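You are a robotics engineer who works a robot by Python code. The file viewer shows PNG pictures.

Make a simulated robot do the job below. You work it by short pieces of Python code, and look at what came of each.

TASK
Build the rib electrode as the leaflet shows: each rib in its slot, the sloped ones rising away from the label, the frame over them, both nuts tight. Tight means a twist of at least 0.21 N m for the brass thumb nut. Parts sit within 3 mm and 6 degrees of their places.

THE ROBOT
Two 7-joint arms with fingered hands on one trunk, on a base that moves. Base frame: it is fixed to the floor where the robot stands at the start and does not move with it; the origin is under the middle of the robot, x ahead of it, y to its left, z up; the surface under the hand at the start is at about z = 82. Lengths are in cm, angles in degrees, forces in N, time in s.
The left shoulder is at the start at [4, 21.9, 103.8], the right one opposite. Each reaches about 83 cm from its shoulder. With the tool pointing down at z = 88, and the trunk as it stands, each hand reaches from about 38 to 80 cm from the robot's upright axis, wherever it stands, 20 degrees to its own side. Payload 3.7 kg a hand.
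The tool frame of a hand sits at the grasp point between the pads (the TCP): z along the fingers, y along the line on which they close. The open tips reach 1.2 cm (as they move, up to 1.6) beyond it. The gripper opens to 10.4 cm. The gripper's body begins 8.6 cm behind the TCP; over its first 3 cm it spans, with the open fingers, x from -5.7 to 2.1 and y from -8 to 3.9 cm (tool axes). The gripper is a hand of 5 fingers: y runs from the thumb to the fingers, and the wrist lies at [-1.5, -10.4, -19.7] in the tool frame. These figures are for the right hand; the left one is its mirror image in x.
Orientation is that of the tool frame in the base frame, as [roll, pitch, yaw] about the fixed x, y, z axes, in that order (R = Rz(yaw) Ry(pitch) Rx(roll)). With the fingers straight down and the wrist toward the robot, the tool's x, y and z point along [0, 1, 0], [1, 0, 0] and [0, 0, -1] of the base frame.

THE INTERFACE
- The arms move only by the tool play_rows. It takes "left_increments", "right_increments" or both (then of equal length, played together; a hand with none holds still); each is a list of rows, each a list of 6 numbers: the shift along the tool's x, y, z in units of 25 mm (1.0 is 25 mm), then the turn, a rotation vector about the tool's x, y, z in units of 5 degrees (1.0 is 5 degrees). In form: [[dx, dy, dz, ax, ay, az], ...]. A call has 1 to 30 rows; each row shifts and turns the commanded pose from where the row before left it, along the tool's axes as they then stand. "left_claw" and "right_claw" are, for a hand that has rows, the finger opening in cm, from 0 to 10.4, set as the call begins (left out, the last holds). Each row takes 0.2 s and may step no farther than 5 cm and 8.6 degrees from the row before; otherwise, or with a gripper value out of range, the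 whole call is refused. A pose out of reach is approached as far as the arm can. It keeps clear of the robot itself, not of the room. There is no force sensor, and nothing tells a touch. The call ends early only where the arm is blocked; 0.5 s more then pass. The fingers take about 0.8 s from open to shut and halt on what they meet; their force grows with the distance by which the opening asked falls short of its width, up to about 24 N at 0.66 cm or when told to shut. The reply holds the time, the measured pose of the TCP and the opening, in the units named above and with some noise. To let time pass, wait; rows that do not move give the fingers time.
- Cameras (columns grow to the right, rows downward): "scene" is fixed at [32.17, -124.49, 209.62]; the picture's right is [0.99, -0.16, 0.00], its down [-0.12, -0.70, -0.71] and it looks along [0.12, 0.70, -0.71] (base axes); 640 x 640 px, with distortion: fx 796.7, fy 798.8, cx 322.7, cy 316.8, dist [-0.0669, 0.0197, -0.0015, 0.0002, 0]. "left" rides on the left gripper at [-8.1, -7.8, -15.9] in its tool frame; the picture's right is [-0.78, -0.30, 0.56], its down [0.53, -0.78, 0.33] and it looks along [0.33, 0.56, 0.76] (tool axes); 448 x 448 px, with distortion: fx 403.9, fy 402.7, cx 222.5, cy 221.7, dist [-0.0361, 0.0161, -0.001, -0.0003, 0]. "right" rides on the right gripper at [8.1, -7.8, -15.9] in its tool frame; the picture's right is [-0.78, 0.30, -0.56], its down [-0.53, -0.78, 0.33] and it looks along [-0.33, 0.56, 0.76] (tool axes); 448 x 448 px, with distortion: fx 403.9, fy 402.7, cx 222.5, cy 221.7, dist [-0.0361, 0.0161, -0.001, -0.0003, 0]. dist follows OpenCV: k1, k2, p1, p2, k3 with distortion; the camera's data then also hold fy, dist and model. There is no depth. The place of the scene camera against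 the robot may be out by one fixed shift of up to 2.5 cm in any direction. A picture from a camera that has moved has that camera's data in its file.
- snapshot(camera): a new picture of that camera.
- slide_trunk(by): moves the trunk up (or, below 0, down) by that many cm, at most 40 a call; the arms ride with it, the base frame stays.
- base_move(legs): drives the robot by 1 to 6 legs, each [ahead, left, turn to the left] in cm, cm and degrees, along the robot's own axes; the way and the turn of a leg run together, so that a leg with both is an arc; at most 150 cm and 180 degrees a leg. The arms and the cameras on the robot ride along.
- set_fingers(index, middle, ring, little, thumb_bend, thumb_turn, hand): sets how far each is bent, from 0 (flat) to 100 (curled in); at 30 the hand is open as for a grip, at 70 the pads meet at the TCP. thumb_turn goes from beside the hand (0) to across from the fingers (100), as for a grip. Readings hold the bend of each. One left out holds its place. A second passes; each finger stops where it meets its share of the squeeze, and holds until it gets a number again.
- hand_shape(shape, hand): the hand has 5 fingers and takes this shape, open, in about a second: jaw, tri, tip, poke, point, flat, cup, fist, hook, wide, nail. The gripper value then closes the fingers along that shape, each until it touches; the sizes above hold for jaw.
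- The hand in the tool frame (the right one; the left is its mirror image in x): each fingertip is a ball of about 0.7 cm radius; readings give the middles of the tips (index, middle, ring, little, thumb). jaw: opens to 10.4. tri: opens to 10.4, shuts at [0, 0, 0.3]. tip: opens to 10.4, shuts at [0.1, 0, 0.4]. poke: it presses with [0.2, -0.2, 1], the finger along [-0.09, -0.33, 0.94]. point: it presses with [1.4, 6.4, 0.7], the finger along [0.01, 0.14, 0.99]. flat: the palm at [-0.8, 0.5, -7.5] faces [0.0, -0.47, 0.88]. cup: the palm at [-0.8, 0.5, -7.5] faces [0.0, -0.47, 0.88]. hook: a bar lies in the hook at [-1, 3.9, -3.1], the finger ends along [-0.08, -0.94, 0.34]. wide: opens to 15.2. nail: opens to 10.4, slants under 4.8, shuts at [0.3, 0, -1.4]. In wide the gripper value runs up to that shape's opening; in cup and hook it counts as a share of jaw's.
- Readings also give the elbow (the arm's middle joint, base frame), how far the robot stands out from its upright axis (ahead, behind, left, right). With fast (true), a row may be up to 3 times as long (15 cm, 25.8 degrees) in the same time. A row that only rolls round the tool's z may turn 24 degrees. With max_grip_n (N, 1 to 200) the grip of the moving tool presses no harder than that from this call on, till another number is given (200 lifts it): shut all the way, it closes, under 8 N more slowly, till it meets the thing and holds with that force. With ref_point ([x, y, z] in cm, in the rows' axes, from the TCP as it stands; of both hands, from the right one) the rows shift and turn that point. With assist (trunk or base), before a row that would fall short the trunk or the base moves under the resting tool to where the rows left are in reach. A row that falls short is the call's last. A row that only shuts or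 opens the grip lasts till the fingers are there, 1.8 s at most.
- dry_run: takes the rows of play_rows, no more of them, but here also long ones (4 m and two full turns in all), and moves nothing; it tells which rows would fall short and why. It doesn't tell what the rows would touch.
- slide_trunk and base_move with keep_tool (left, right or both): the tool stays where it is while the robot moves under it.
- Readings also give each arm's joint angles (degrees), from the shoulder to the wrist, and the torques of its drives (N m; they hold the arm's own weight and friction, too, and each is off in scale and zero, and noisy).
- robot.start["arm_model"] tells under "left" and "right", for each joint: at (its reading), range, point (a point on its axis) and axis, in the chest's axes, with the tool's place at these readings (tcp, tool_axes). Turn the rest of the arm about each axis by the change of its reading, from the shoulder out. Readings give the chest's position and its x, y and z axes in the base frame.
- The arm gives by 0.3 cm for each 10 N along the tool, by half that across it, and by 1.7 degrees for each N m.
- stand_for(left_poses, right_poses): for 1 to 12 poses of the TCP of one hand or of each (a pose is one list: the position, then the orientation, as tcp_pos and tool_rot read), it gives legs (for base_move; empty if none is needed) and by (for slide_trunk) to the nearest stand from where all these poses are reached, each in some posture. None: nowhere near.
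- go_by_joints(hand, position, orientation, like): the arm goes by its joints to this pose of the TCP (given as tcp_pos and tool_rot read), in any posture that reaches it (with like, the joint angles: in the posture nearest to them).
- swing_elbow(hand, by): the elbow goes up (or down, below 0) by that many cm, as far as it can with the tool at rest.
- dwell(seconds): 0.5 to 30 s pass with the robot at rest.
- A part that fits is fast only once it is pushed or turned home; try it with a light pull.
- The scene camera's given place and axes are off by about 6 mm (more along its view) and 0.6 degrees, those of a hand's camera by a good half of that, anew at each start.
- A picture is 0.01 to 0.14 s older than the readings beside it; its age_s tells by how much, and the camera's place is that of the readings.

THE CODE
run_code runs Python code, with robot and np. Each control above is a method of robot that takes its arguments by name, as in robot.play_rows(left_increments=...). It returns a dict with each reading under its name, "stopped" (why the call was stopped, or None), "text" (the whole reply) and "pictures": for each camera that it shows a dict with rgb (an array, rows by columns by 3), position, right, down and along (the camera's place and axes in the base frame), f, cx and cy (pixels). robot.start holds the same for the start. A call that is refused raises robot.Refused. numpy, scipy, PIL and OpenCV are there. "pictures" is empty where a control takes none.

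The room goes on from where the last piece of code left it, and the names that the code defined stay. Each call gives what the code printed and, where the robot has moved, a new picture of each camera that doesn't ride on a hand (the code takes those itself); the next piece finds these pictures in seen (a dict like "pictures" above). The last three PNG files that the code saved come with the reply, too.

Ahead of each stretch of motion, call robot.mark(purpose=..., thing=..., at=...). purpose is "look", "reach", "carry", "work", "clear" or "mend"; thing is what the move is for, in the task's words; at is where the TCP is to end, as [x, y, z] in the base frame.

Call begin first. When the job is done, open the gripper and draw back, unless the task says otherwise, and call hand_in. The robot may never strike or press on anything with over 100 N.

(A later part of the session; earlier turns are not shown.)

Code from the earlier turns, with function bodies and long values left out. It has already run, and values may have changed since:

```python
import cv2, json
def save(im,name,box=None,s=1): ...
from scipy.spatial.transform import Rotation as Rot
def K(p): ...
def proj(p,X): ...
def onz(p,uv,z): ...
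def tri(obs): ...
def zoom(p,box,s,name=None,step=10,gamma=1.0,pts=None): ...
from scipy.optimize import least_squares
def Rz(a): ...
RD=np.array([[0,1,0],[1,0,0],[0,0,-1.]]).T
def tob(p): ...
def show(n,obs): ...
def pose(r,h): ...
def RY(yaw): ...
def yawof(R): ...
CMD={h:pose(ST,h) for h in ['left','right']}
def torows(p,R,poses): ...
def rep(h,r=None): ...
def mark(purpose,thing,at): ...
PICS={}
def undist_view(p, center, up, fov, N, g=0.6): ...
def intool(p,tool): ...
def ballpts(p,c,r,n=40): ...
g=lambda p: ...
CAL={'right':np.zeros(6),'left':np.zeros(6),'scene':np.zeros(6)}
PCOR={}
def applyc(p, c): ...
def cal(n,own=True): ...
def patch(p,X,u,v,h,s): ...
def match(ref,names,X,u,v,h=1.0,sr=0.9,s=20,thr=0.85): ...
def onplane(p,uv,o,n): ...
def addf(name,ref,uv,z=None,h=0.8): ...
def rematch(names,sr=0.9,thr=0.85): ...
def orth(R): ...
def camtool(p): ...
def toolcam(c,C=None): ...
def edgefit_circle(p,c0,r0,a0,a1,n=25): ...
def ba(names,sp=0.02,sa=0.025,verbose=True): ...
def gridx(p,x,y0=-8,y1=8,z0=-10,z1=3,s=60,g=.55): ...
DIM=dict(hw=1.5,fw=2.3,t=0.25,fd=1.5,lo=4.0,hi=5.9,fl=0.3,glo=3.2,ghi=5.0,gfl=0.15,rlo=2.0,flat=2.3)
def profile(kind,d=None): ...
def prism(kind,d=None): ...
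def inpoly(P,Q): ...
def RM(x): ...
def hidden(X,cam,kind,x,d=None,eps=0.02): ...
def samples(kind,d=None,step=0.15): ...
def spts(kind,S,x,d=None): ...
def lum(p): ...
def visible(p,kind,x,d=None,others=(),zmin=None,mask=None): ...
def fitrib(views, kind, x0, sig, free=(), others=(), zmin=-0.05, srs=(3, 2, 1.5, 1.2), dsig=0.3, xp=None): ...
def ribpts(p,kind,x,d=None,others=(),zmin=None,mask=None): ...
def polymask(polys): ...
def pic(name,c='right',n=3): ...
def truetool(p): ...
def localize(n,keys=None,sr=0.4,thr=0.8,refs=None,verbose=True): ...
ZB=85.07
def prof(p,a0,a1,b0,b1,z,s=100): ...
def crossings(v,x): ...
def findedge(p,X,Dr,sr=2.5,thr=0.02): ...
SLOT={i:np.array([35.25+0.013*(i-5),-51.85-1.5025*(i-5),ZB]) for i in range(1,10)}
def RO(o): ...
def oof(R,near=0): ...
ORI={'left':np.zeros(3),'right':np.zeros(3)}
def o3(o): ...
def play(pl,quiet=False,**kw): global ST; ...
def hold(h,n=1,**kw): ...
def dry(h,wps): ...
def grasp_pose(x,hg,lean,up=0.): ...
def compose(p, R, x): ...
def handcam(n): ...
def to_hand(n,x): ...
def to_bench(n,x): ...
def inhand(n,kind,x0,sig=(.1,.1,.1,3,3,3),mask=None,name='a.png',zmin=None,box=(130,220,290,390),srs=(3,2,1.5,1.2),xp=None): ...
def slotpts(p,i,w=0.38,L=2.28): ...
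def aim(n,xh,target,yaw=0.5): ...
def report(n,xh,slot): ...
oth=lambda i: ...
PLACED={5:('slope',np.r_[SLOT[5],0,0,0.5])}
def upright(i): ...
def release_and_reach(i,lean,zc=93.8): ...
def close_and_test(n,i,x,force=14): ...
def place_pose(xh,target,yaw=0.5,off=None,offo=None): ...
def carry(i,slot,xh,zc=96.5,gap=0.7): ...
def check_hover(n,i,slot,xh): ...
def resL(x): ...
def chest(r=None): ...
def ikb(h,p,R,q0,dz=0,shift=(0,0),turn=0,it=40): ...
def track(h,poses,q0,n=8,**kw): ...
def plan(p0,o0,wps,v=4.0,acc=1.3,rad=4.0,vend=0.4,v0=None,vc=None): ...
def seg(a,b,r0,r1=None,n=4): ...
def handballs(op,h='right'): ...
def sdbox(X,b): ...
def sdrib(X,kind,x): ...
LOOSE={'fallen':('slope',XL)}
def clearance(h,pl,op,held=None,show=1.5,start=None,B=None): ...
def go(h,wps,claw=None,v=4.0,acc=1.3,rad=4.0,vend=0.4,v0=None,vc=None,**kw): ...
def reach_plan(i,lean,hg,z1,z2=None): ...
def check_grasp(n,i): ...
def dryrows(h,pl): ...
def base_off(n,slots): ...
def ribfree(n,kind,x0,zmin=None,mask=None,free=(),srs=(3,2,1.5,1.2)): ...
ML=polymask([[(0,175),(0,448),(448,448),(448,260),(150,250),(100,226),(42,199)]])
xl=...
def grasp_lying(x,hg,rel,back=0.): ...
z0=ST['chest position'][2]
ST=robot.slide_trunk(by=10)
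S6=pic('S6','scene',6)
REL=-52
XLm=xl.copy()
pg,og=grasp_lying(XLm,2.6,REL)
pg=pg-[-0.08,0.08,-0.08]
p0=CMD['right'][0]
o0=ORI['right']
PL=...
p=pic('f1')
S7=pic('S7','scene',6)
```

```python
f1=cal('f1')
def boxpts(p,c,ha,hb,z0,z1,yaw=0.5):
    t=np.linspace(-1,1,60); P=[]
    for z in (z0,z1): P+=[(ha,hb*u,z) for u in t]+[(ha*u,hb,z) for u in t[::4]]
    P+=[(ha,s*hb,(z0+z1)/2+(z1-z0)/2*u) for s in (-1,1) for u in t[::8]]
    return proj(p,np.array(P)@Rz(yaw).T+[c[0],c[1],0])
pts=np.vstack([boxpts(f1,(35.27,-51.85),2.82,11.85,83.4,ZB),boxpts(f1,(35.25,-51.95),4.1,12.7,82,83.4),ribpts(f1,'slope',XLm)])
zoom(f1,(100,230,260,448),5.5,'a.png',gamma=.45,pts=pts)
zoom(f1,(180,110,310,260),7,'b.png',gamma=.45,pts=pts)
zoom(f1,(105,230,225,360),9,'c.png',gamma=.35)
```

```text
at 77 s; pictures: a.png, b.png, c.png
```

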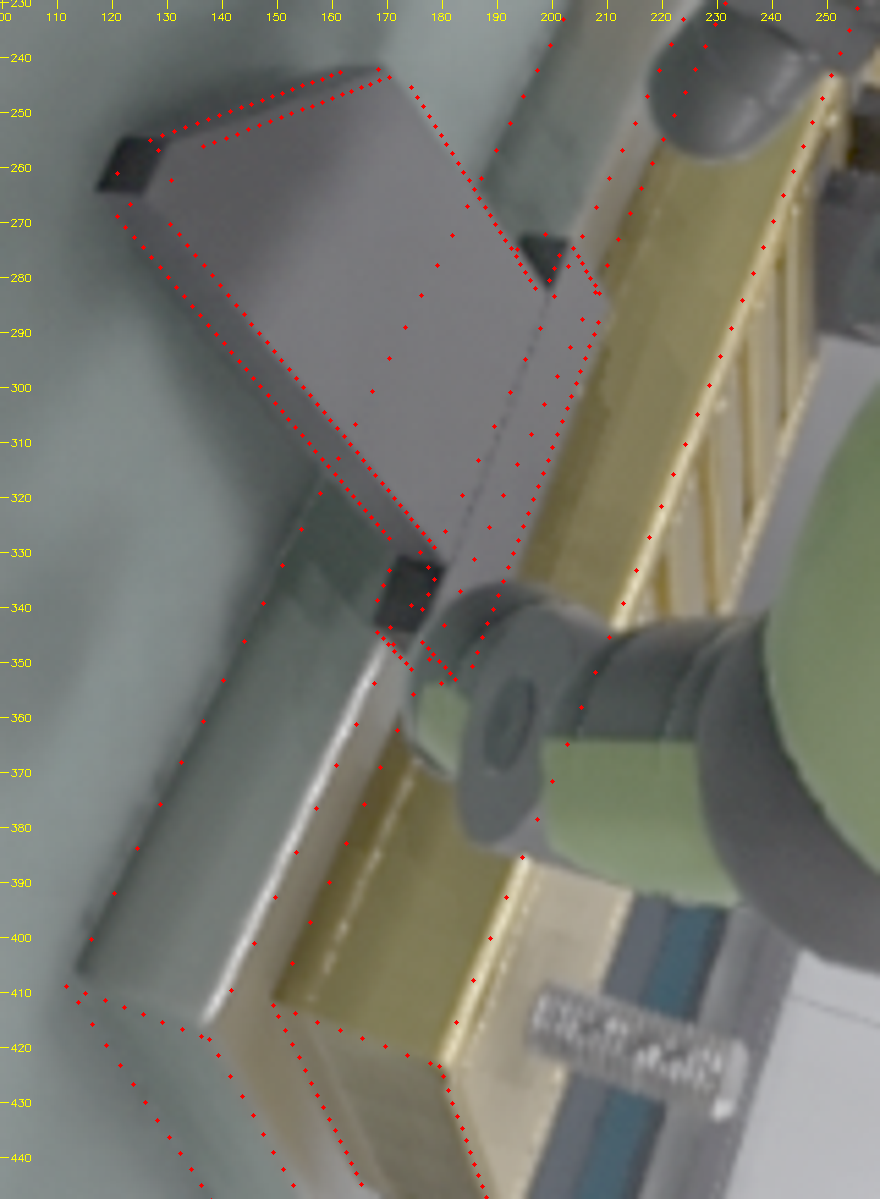

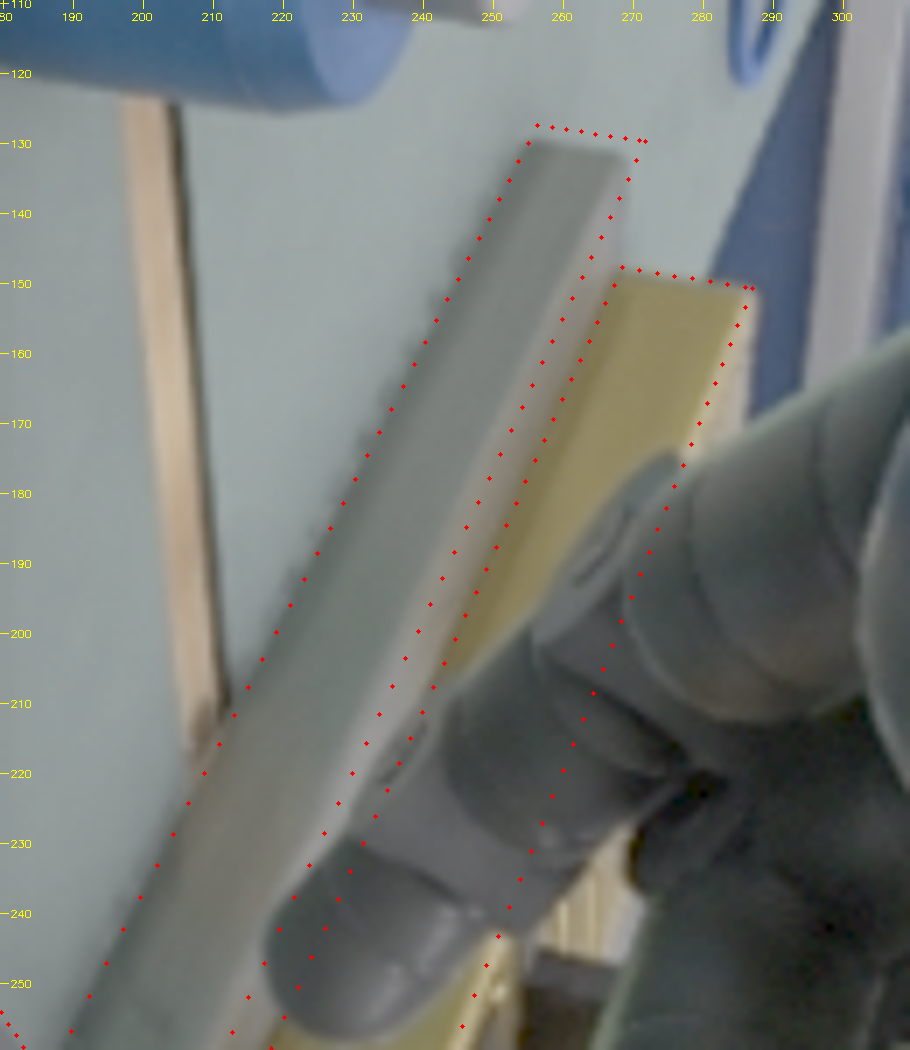

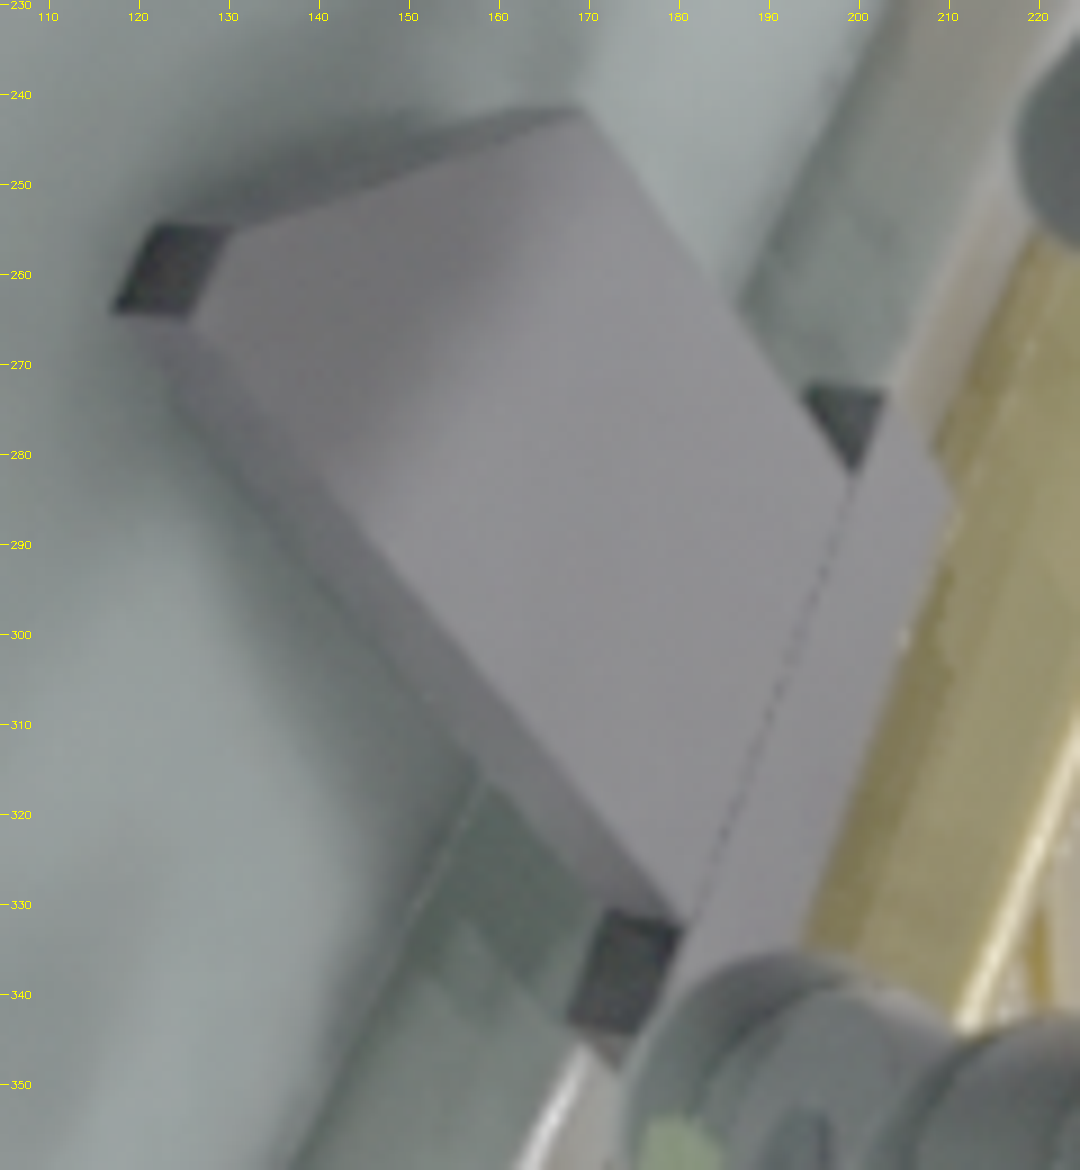

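```python
Uc={'hiO':(93,128.7),'hiI':(99,131),'lo':(122.5,163),'shI-':(109,204.5),'shO-':(119,209),'ft-':(113,225),'shO+':(50,182.5),'shI+':(62.3,186.5)}
Uf={'hiO':(125.4,265.1),'hiI':(130.2,254.5),'lo':(169.5,241.5),'shI-':(199.5,282.3),'shO-':(202.9,272.6),'ft-':(210.6,286.2),'shO+':(175.6,345),'shI+':(180.6,332.3)}
for k in Uc:
    X,e=tri([(cal('c2'),Uc[k]),(f1,Uf[k])]); print(k,X.round(2),((X-XLm[:3])@RM(XLm)).round(2),e)
MF=polymask([[(448,190),(360,138),(320,144),(260,180),(215,235),(215,258),(250,262),(248,300),(236,340),(190,332),(178,338),(170,360),(180,398),(260,416),(448,448)]])
xl2,dl=fitrib([(cal('c2'),ML),(f1,MF),(cal('c9'),polymask([[(0,0),(448,0),(448,400),(0,400)]]))],'slope',XLm,[.2,.2,.1,2,2,2],free=('hw','fw','lo','hi','fl','fd','t'),zmin=None)
R_=RM(xl2); print('tip',(xl2[:3]+R_@[1.2,-.25,dl['hi']]).round(2),'pinch',(xl2[:3]+R_@[0,0,2.6]).round(2), R_.round(3))
```

```text
hiO [ 46.12 -42.86  82.41] [1.42 0.18 6.33] [array([0., 0.]), array([-0.,  0.])]
hiI [ 46.23 -43.32  82.4 ] [0.96 0.18 6.38] [array([0.5, 0. ]), array([-0.4,  0.7])]
lo [ 44.44 -45.93  82.78] [-1.37  0.18  4.19] [array([-0.,  0.]), array([ 0., -0.])]
shI- [ 40.47 -46.69  83.72] [-1.53  0.31  0.04] [array([ 0.2, -0. ]), array([-0.1,  0.1])]
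shO- [ 40.53 -47.36  83.67] [-2.2   0.28  0.01] [array([ 0., -0.]), array([-0.,  0.])]
ft- [ 39.14 -47.52  84.01] [-2.16  0.33 -1.42] [array([-0.3,  0. ]), array([ 0.1, -0.3])]
shO+ [ 39.89 -42.99  83.8 ] [ 2.21  0.3  -0.01] [array([-0.2, -0. ]), array([ 0.1, -0.2])]
shI+ [ 40.02 -43.7   83.8 ] [1.49 0.32 0.02] [array([-0.5, -0. ]), array([ 0.2, -0.5])]
slope x [ 40.14 -45.18  83.49  74.54  84.3   69.45] +- [0.01 0.01 0.01 0.23 0.14 0.16] {'hw': 1.46, 'fw': 2.21, 'lo': 4.09, 'hi': 6.32, 'fl': 0.52, 'fd': 1.44, 't': 0.26} n 358 med 0.24
tip [ 46.03 -43.09  81.94] pinch [ 42.65 -44.81  82.94] [[-0.141  0.212  0.967]
 [ 0.99   0.007  0.142]
 [ 0.023  0.977 -0.211]]
at 77 s; pictures: none, as the robot has not moved
```

```python
DIM.update(hw=1.46,fw=2.21,lo=4.12,hi=6.34,fl=0.5,fd=1.43,glo=3.58,ghi=5.25,rlo=2.42,flat=2.54)
LOOSE['fallen']=('slope',xl2)
def to_cmd(n,p,R,near):
    t,Rt=truetool(cal(n)); pc,Rc=PICS[n]['cmd']
    return p-(t-pc),oof((Rt@Rc.T).T@R,near)
pg,og=grasp_lying(xl2,2.7,-53); pg,og=to_cmd('f1',pg,RO(og),-90); print(pg,og)
PL=plan(CMD['right'][0],ORI['right'],[(pg,og)],v=0.9,acc=0.5,vend=.25); clearance('right',PL,4.4,show=2)
play({'right':PL})
p=pic('f2');t,R=localize('f2')
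x,d_=fitrib([(cal('f2'),MF)],'slope',xl2,[.03,.03,.08,1,1,1],zmin=None)
ft=np.array(ST['right_fingertips']); print('tips in rib frame',(((t+ft[[0,4]]@R.T)-x[:3])@RM(x)).round(2).tolist(),(((t+ft[[0,4]]@R.T)-xl2[:3])@RM(xl2)).round(2).tolist())
zoom(p,(120,200,300,400),5.5,'a.png',gamma=.4,pts=ribpts(cal('f2'),'slope',x,None,(),None,MF))
```

```text
[ 43.16903345 -45.22776576  83.33071783] [-81.91124756  49.02206688   1.39366954]
4 rows; hand/table 0.37 (row 4.8, part [0.0, 3.0, 0.4]); hand/frame 1.78 (row 4.8, part [8.5, -8.4, -16.8]); hand/holder 0.41 (row 4.8, part [0.7, 3.9, -5.1]); hand/fallen 0.29 (row 4.8, part [0.0, -3.0, 0.3])
right t 78.2 cmd [ 43.17 -45.23  83.33] yaw -81.9 err [ 0.07  0.35 -0.14] [0.  0.1 0.1] grip 4.41 q [87, 6, -132, 42, -80, 114, -86]
f2 tool by camera [ 43.19 -44.97  83.18] -cmd [ 0.02  0.26 -0.15] [0.14 0.2  0.11]
f2 n 1 med 0.00 tool [ 43.19 -44.97  83.18] -cmd [ 0.02  0.26 -0.15] [0.14 0.2  0.11]
slope x [ 40.15 -45.19  83.51  74.81  84.31  69.44] +- [0.03 0.02 0.02 0.54 0.15 0.3 ] {} n 97 med 0.18
tips in rib frame [[-3.11, 0.05, 2.75], [2.83, 0.12, 2.89]] [[-3.13, 0.05, 2.75], [2.81, 0.14, 2.89]]
at 78 s; pictures: scene, a.png
```

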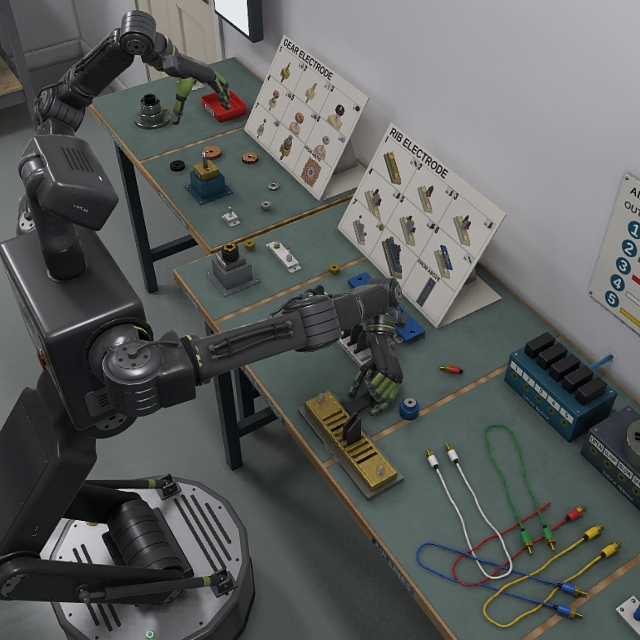

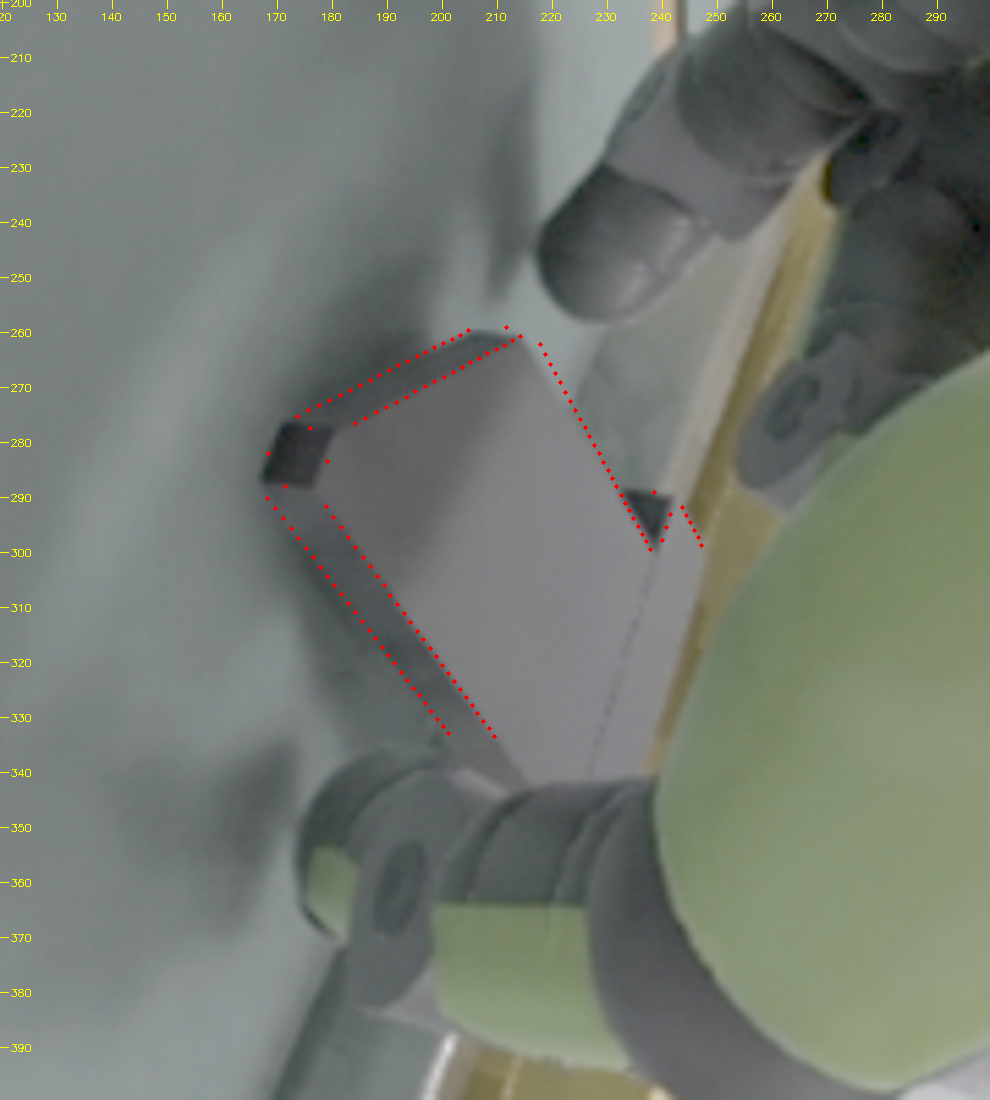

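```python
hold('right',right_claw=0,max_grip_n=12); print(ST['right_fingertips'][0],ST['right_fingertips'][4])
p=pic('f3'); a=zoom(p,(140,220,290,380),4.6,gamma=.4)
# in-hand pose, with the rib described as seen from a hand whose thumb is at the high side
xh0=to_hand('f2',np.r_[x[:3],np.degrees(Rot.from_matrix(RM(x)@Rz(180)).as_rotvec())]); print(xh0.round(2))
MG3=polymask([[(448,190),(360,138),(320,144),(280,165),(235,215),(208,255),(210,278),(235,275),(256,262),(252,280),(250,300),(238,326),(215,321),(203,314),(188,317),(178,335),(182,355),(190,372),(230,380),(280,395),(362,355),(380,448),(448,448)]])
XH=inhand('f3','slopeR',xh0,sig=(.15,.05,.05,2,2,2),mask=MG3,name='b.png')
ft=np.array(ST['right_fingertips'])[[0,4]]@RD.T; print('tips in rib frame',((ft-XH[:3])@RM(XH)).round(2).tolist())
```

```text
right t 79.5 cmd [ 43.17 -45.23  83.33] yaw -81.9 err [ 0.06  0.35 -0.13] [0.  0.1 0.1] grip 2.66 q [87, 6, -132, 42, -79, 114, -86]
[-0.01, 2.05, 0.35] [0.07, -1.79, 0.36]
f3 tool by camera [ 43.17 -44.98  83.18] -cmd [ 0.    0.25 -0.15] [0.15 0.16 0.14]
[ -0.22  -2.23  -2.09 -53.13   0.15  -0.13]
slopeR x [ -0.2   -2.23  -2.09 -53.08   1.12  -0.17] +- [0.03 0.04 0.05 0.77 0.57 1.2 ] {} n 24 med 0.18
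tips in rib frame [[2.2, -0.07, 2.86], [-1.64, 0.0, 2.85]]
at 80 s; pictures: scene, b.png
```

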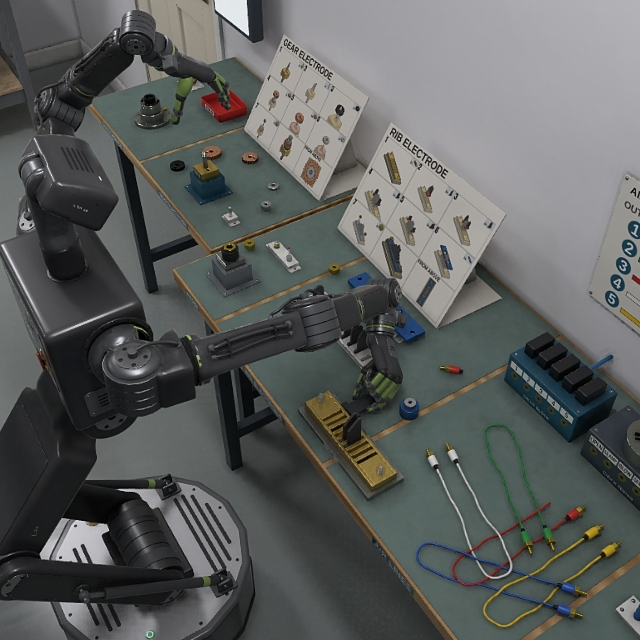

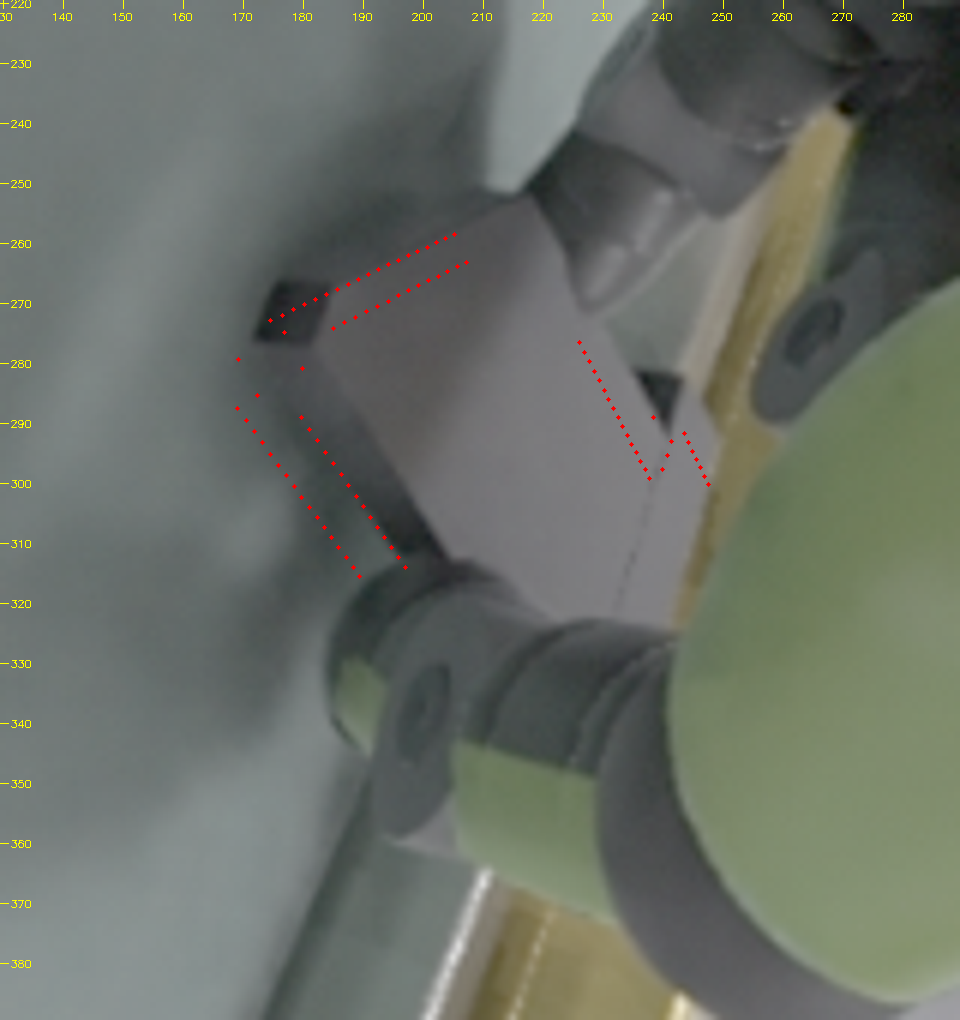

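```python
x0=xh0.copy(); x0[0]=0.2; x0[4]=1.5
XH=inhand('f3','slopeR',x0,sig=(.2,.05,.05,2,3,3),mask=MG3,name='b.png',srs=(4,3,2,1.5,1.2))
ft=np.array(ST['right_fingertips'])[[0,4]]@RD.T; print('tips in rib frame',((ft-XH[:3])@RM(XH)).round(2).tolist())
LOOSE.clear()
p0=CMD['right'][0];o0=ORI['right']
go('right',[(p0+[0,0,1.6],o0)],v=0.6,acc=0.4,vend=0.6)
print(ST['right_fingertips'][0],ST['right_fingertips'][4])
p=pic('f4'); XH=inhand('f4','slopeR',XH,sig=(.1,.05,.05,4,3,3),mask=MG3,name='a.png',srs=(4,3,2,1.5,1.2))
```

```text
slopeR x [  0.3   -2.18  -2.11 -52.61   0.15   0.07] +- [0.03 0.03 0.04 0.38 0.26 0.72] {} n 60 med 0.19
tips in rib frame [[1.75, -0.08, 2.8], [-2.09, -0.01, 2.85]]
right t 80.7 cmd [ 43.17 -45.23  84.93] yaw -81.9 err [-0.03  0.38 -0.12] [ 0.1  0.1 -0. ] grip 2.58 q [89, 7, -132, 45, -79, 115, -86]
[-0.01, 2.05, 0.35] [0.07, -1.79, 0.36]
f4 tool by camera [ 43.29 -44.88  84.82] -cmd [ 0.12  0.35 -0.12] [0.13 0.17 0.01]
slopeR x [  0.26  -2.15  -2.13 -50.73   0.2   -1.07] +- [0.03 0.02 0.04 0.28 0.25 0.48] {} n 94 med 0.18
at 81 s; pictures: scene, b.png, a.png
```

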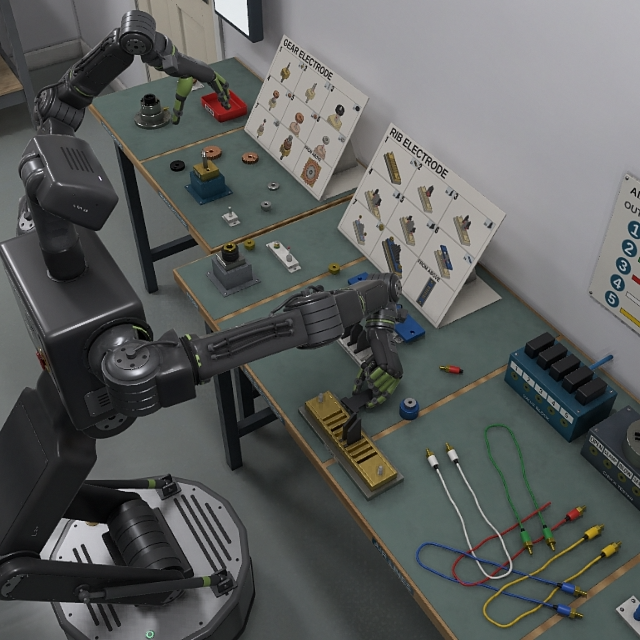

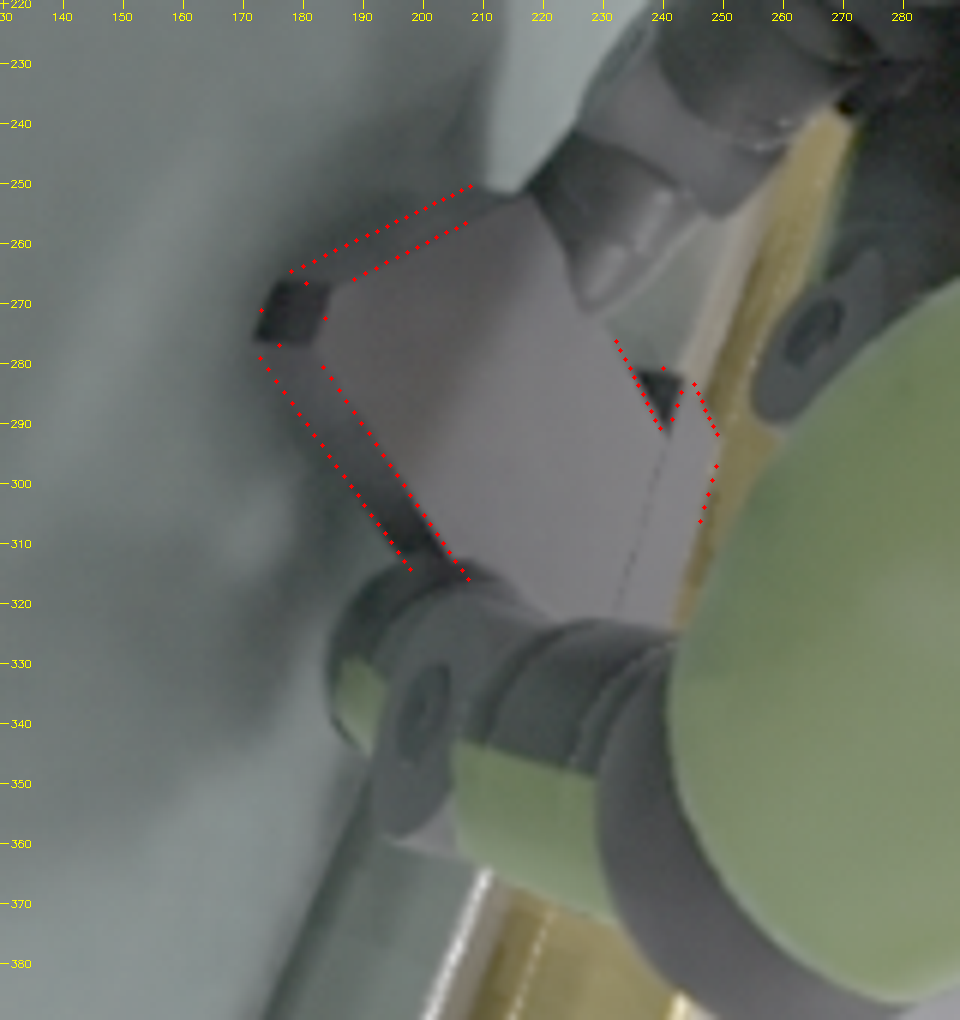

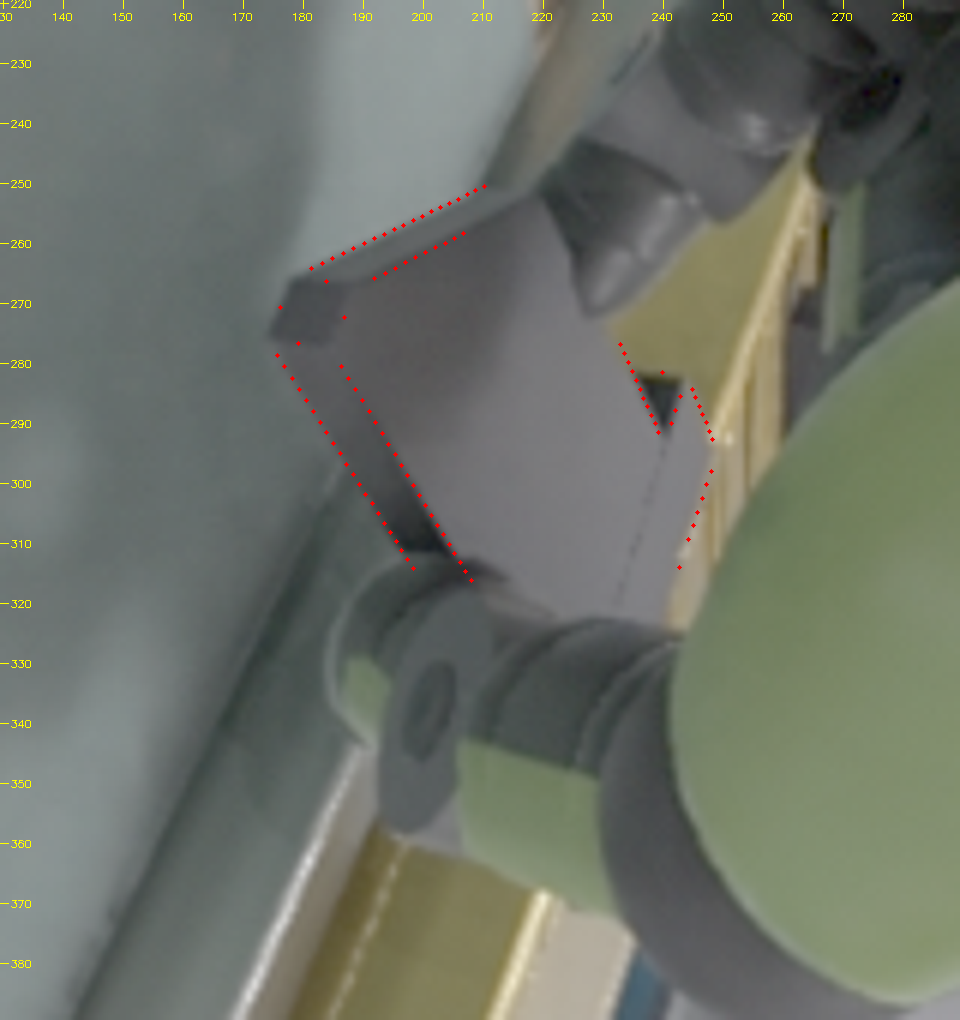

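```python
OFFR=np.array([-0.1,0.12,-0.05])
pt,ot=place_pose(XH,SLOT[4]+[0,0,DIM['fd']+1.5],yaw=-179.5,off=OFFR,offo=np.zeros(3)); print(pt,ot)
p0=CMD['right'][0];o0=ORI['right']
PL=plan(p0,o0,[(p0+[0,0,8],o0+[0,-8,0]),([39,-47,97],(-128,-5,0)),(pt+[0,1.2,6.5],ot),(pt+[0,0.3,2.5],ot)],v=3.9,acc=0.9,rad=[3,10,2.5],vend=.4,vc=[3,3.9,2])
clearance('right',PL+[(pt,ot),(pt-[0,0,2.9],ot)],2.5,('slopeR',XH),show=2); dryrows('right',PL+[(pt-[0,0,2.9],ot)])
print(max(np.degrees(np.linalg.norm(Rot.from_matrix(RO(a[1]).T@RO(b[1])).as_rotvec())) for a,b in zip(PL,PL[1:])))
print(track('right',[(p,RO(o)) for p,o in PL[3::4]+[(pt-[0,0,2.9],ot)]],ST['right_joint angles'],n=3))
```

```text
[ 35.62666198 -50.17433695  91.06257648] [-178.64828743  -50.72776971   -0.62076211]
27 rows; hand/table 1.99 (row -1.2, part [0.0, 2.0, 0.4]); hand/brass 1.96 (row 27.8, part [-4.1, 3.2, -4.5]); hand/studL 1.16 (row 27.8, part [-4.1, -0.4, -6.3]); hand/holder 1.67 (row -1.2, part [0.4, 3.6, -3.8]); hand/slot5 0.39 (row 26.8, part [0.0, 2.0, 0.4]); hand/slot6 1.89 (row 26.8, part [0.0, 2.0, 0.4]); rib/table 1.79 (row 27.8, part [-3.1, 2.2, 3.2]); rib/plate 0.37 (row 27.8, part [-3.1, 2.2, 3.2]); rib/brass -1.35 (row 27.8, part [-3.1, 1.6, 3.2]); rib/slot5 0.88 (row 27.8, part [2.8, -0.4, -1.6])
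every row is in reach
7.7038311492532285
[([102, 15, -129, 62, -77, 115, -76], 0.0), ([107, 29, -118, 81, -77, 114, -40], 0.0), ([110, 36, -115, 96, -77, 113, -2], 0.0), ([112, 33, -119, 100, -74, 113, 33], 0.0), ([113, 23, -130, 93, -64, 114, 60], 0.0), ([107, 20, -134, 86, -62, 114, 69], 0.0), ([96, 21, -130, 82, -70, 113, 70], 0.0)]
at 81 s; pictures: scene
```

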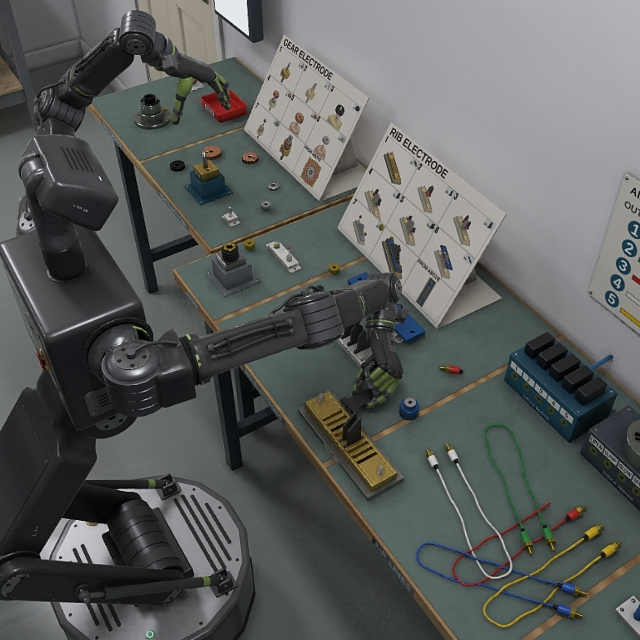

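```python
mark('carry','third sloped rib to slot 4',pt-[0,0,2.9])
play({'right':PL})
print(ST['right_fingertips'][0],ST['right_fingertips'][4])
p=pic('f5');localize('f5');base_off('f5',[1,2,3]); save(p['rgb'],'r.png',None,2)
XH=inhand('f5','slopeR',XH,sig=(.1,.05,.05,4,3,3),mask=MG3,name='a.png',srs=(4,3,2,1.5,1.2)); report('f5',XH,4)
```

```text
right t 86.0 cmd [ 35.63 -49.87  93.56] yaw -178.6 err [-0.1   0.4  -0.03] [-0.1  0.1  0.2] grip 2.58 q [111, 14, -144, 86, -56, 107, 65]
[0.01, 2.04, 0.35] [-0.16, -1.72, 0.24]
f5 tool by camera [ 35.63 -49.72  93.4 ] -cmd [ 0.01  0.15 -0.16] [0.01 0.12 0.37]
f5 n 4 med 0.18 tool [ 35.45 -49.66  93.47] -cmd [-0.18  0.22 -0.09] [0.01 0.19 0.32]
base edges: b (0.04, 2) None  a near/far (0.02, 14) (-0.04, 41)
slopeR x [  0.3   -2.21  -2.14 -52.2   -1.01   0.6 ] +- [0.03 0.03 0.04 0.28 0.26 0.58] {} n 95 med 0.26
foot-slot [-0.18  0.46  3.92] shoulder-slot [-0.13  0.42  5.35] yaw,pitch,roll [-178.2   -1.9   -1.5]
at 86 s; pictures: scene, r.png, a.png
```

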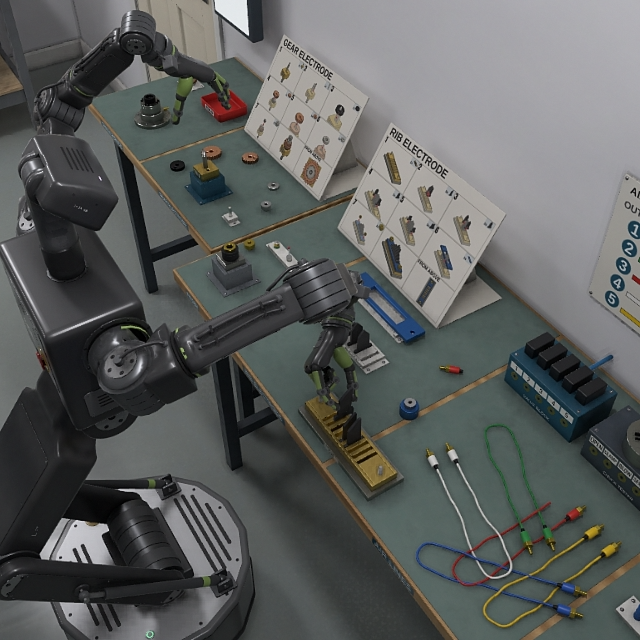

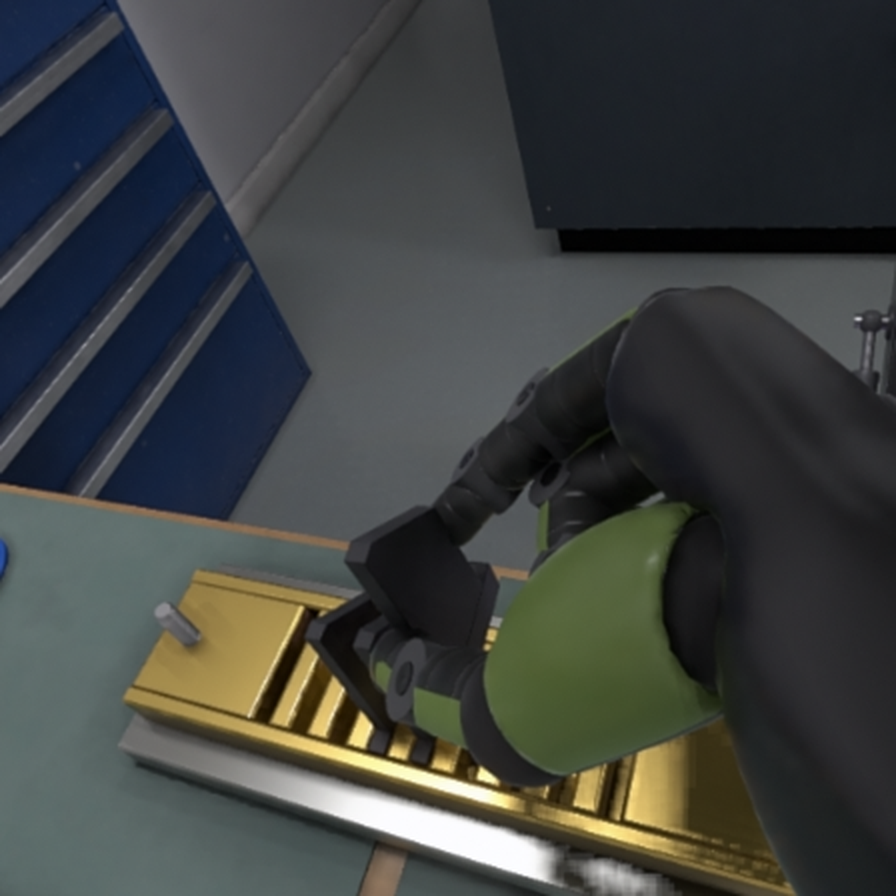

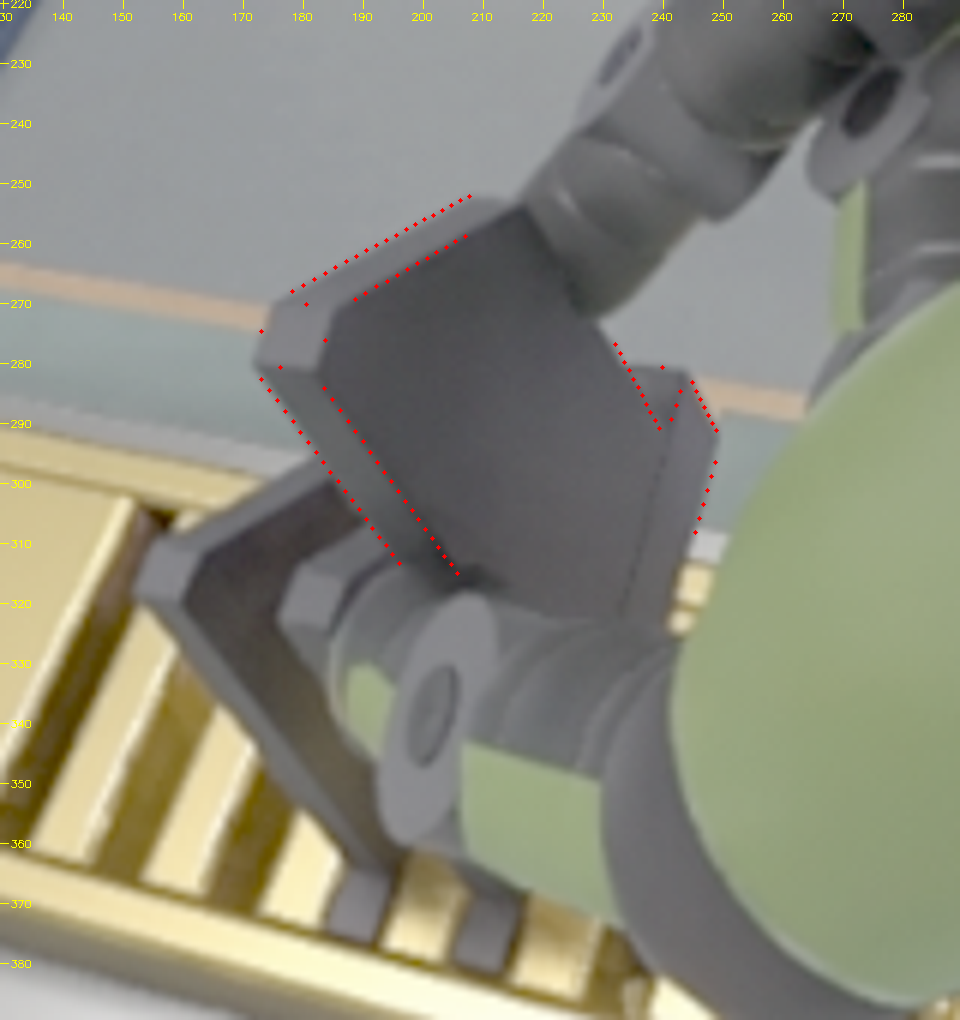

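```python
def handmask(held=None,n=None):
    m=polymask([[(448,190),(360,138),(320,144),(260,180),(225,225),(205,255),(208,278),(250,262),(250,300),(240,322),(200,310),(180,322),(178,345),(190,372),(230,385),(270,400),(362,360),(380,448),(448,448)]])
    if held is not None:
        V=prism(held[0])[0]@RM(held[1]).T+held[1][:3]; H=cv2.convexHull(np.int32(proj(handcam(n),V)))
        m2=np.zeros((448,448),np.uint8); cv2.fillPoly(m2,[H],1); m|=cv2.dilate(m2,np.ones((7,7),np.uint8))>0
    return m
def localize_base(n,held=None,verbose=True):
    localize(n,verbose=False); c0=PCOR.get(n,np.zeros(6)).copy(); Rb=Rz(0.5); X=[];Dr=[];Nn=[];T=[]
    for i in SLOT:
        if i in PLACED: continue
        for s in (-1,1):
            for u in np.linspace(-1.9,1.9,10): X.append(SLOT[i]+Rb@[u,s*.36,0]);Dr.append(Rb[:,0]);Nn.append(s*Rb[:,1]);T.append(0)
    for s in (-1,1):
        for v in np.linspace(-11.3,11.3,50): X.append(SLOT[5]+Rb@[s*2.79,v,0]);Dr.append(Rb[:,1]);Nn.append(s*Rb[:,0]);T.append(1)
        for u in np.linspace(-2,2,12): X.append(SLOT[5]+Rb@[u,s*11.85,0]);Dr.append(Rb[:,0]);Nn.append(s*Rb[:,1]);T.append(2)
    X,Dr,Nn,T=map(np.array,(X,Dr,Nn,T)); m=handmask(held,n); c=np.r_[c0,0,0,0]
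    for sr in (2.5,1.6):
        PCOR[n]=c[:6]; p=cal(n); ok=np.ones(len(X),bool)
        for k,x in PLACED.values(): ok&=~hidden(X,p['position'],k,x,eps=-.2)
        ui=np.clip(proj(p,X).round().astype(int),0,447); ok&=~m[ui[:,1],ui[:,0]]
        e,nr,ok2,w=findedge(p,X+Nn*c[6:][T][:,None],Dr,sr); ok&=ok2&(w>.6)
        def res(c):
            q=((proj(applyc(PICS[n],CAL[PICS[n]['cam']]+c[:6]),X[ok]+Nn[ok]*c[6:][T[ok]][:,None])-e[ok])*nr[ok]).sum(1)/.6
            return np.r_[0.6*np.sign(q)*np.sqrt(np.log1p(q*q)),c[:3]/.09,c[3:6]/.07,c[6:]/[.04,.03,.03]]
        c=least_squares(res,c).x
    PCOR[n]=c[:6]; t,R=truetool(cal(n))
    if verbose: print(n,'edges',np.bincount(T[ok],minlength=3),'tool',t.round(2),'-cmd',(t-PICS[n]['cmd'][0]).round(2),np.degrees(Rot.from_matrix(R@PICS[n]['cmd'][1].T).as_rotvec()).round(2),c[6:].round(2))
    return t,R
localize_base('f5',('slopeR',XH)); xb=report('f5',XH,4)
# scene camera: local shift against the base
S8=pic('S8','scene',8)
def scene_fix(n):
    p=cal(n); Rb=Rz(.5); X=[];Dr=[]
    for i in [1,2,3,7,8,9]:
        for s in (-1,1):
            for u in np.linspace(-1.9,1.9,8): X.append(SLOT[i]+Rb@[u,s*.36,0]);Dr.append(Rb[:,0])
    for s in (-1,1):
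        for v in np.linspace(-11.3,11.3,40): X.append(SLOT[5]+Rb@[s*2.79,v,0]);Dr.append(Rb[:,1])
    X,Dr=np.array(X),np.array(Dr); e,nr,ok,w=findedge(p,X,Dr,1.2); Y=(onz(p,e,ZB)-X); k=96
    print([np.median(Y[:k][ok[:k]&(np.arange(k)//8%2==j),1]).round(2) for j in (0,1)],[np.median(Y[k+40*j:k+40*j+40][ok[k+40*j:k+40*j+40],0]).round(2) for j in (0,1)])
scene_fix('S2')
s8=cal('S8')
zoom(s8,(320,380,375,450),15,'a.png',gamma=.5,pts=np.vstack([ribpts(s8,'slopeR',xb)[::2],ribpts(s8,'slope',PLACED[6][1],None,(),-.05)[::2],slotpts(s8,8)[::2]]))
```

```text
f5 edges [41 61 10] tool [ 35.46 -49.67  93.41] -cmd [-0.17  0.2  -0.15] [-0.01  0.16  0.27] [ 0.04 -0.02 -0.03]
foot-slot [-0.17  0.44  3.86] shoulder-slot [-0.12  0.41  5.29] yaw,pitch,roll [-178.3   -1.9   -1.5]
[np.float64(0.02), np.float64(-0.02)] [np.float64(-0.03), np.float64(0.1)]
at 86 s; pictures: a.png
```

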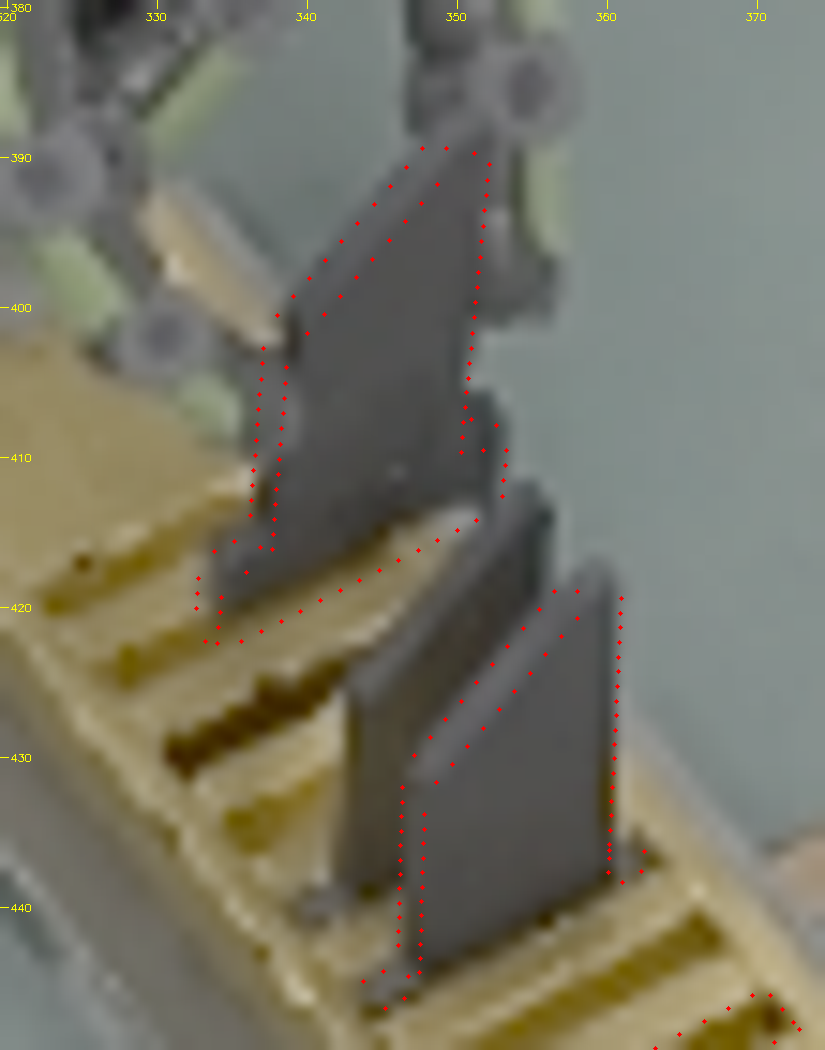

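```python
MS8=np.zeros((640,640),np.uint8); cv2.fillPoly(MS8,[np.int32([(320,380),(337,398),(338,413),(320,413)]),np.int32([(344,380),(360,380),(360,402),(350,402),(350,391),(344,392)]),np.int32([(351,411),(360,408),(360,420),(347,420)])],1); MS8=MS8>0
x0=xb.copy(); x0[:3]+=[.1,.1,.3]
xj,_=fitrib([(s8,MS8),(s8,MS8),(cal('f5'),MG3)],'slopeR',x0,(1,1,1,8,8,8),zmin=None,srs=(2,1.5,1.2,1))
print((xj[:3]+RM(xj)@[0,0,-DIM['fd']]-SLOT[4]).round(2),Rot.from_matrix(RM(xj)).as_euler('ZYX',degrees=True).round(1),to_hand('f5',xj).round(2))
a=zoom(s8,(320,380,375,450),12,gamma=.5,pts=ribpts(s8,'slopeR',xj)[::2])
b=zoom(PICS['f5'],(160,240,265,345),8,gamma=.45,pts=ribpts(cal('f5'),'slopeR',xj,None,(),None,MG3))
save(np.hstack([a,b]),'a.png')
for s_ in (5,6):
    o=[PLACED[11-s_]]
    x,_=fitrib([(cal('t1'),handmask()&False|polymask([[(448,190),(360,138),(215,235),(240,340),(170,335),(175,400),(448,448)]])),(cal('S6'),None),(cal('f5'),handmask(('slopeR',XH),'f5'))],'slope',PLACED[s_][1],[.1,.1,.3,3,2,1],zmin=0.4,others=o,srs=(3,2,1.5,1)); print(s_,(x[:3]-SLOT[s_]).round(2))
```

```text
slopeR x [  35.23  -49.83   90.49   -2.4     2.96 -176.74] +- [0.02 0.01 0.02 0.27 0.31 0.37] {} n 275 med 0.22
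[-0.05  0.57  3.99] [-176.8   -1.5   -2. ] [ 1.900e-01 -2.170e+00 -1.970e+00 -5.266e+01  2.000e-02  1.850e+00]
slope x [ 35.3  -51.93  85.19  -0.48  -1.37  -0.81] +- [0.02 0.03 0.02 0.31 0.23 0.37] {} n 211 med 0.21
5 [ 0.05 -0.08  0.12]
slope x [ 35.33 -53.37  85.17  -0.15  -1.13   0.29] +- [0.01 0.01 0.01 0.17 0.15 0.26] {} n 318 med 0.16
6 [ 0.07 -0.02  0.1 ]
at 86 s; pictures: a.png
```

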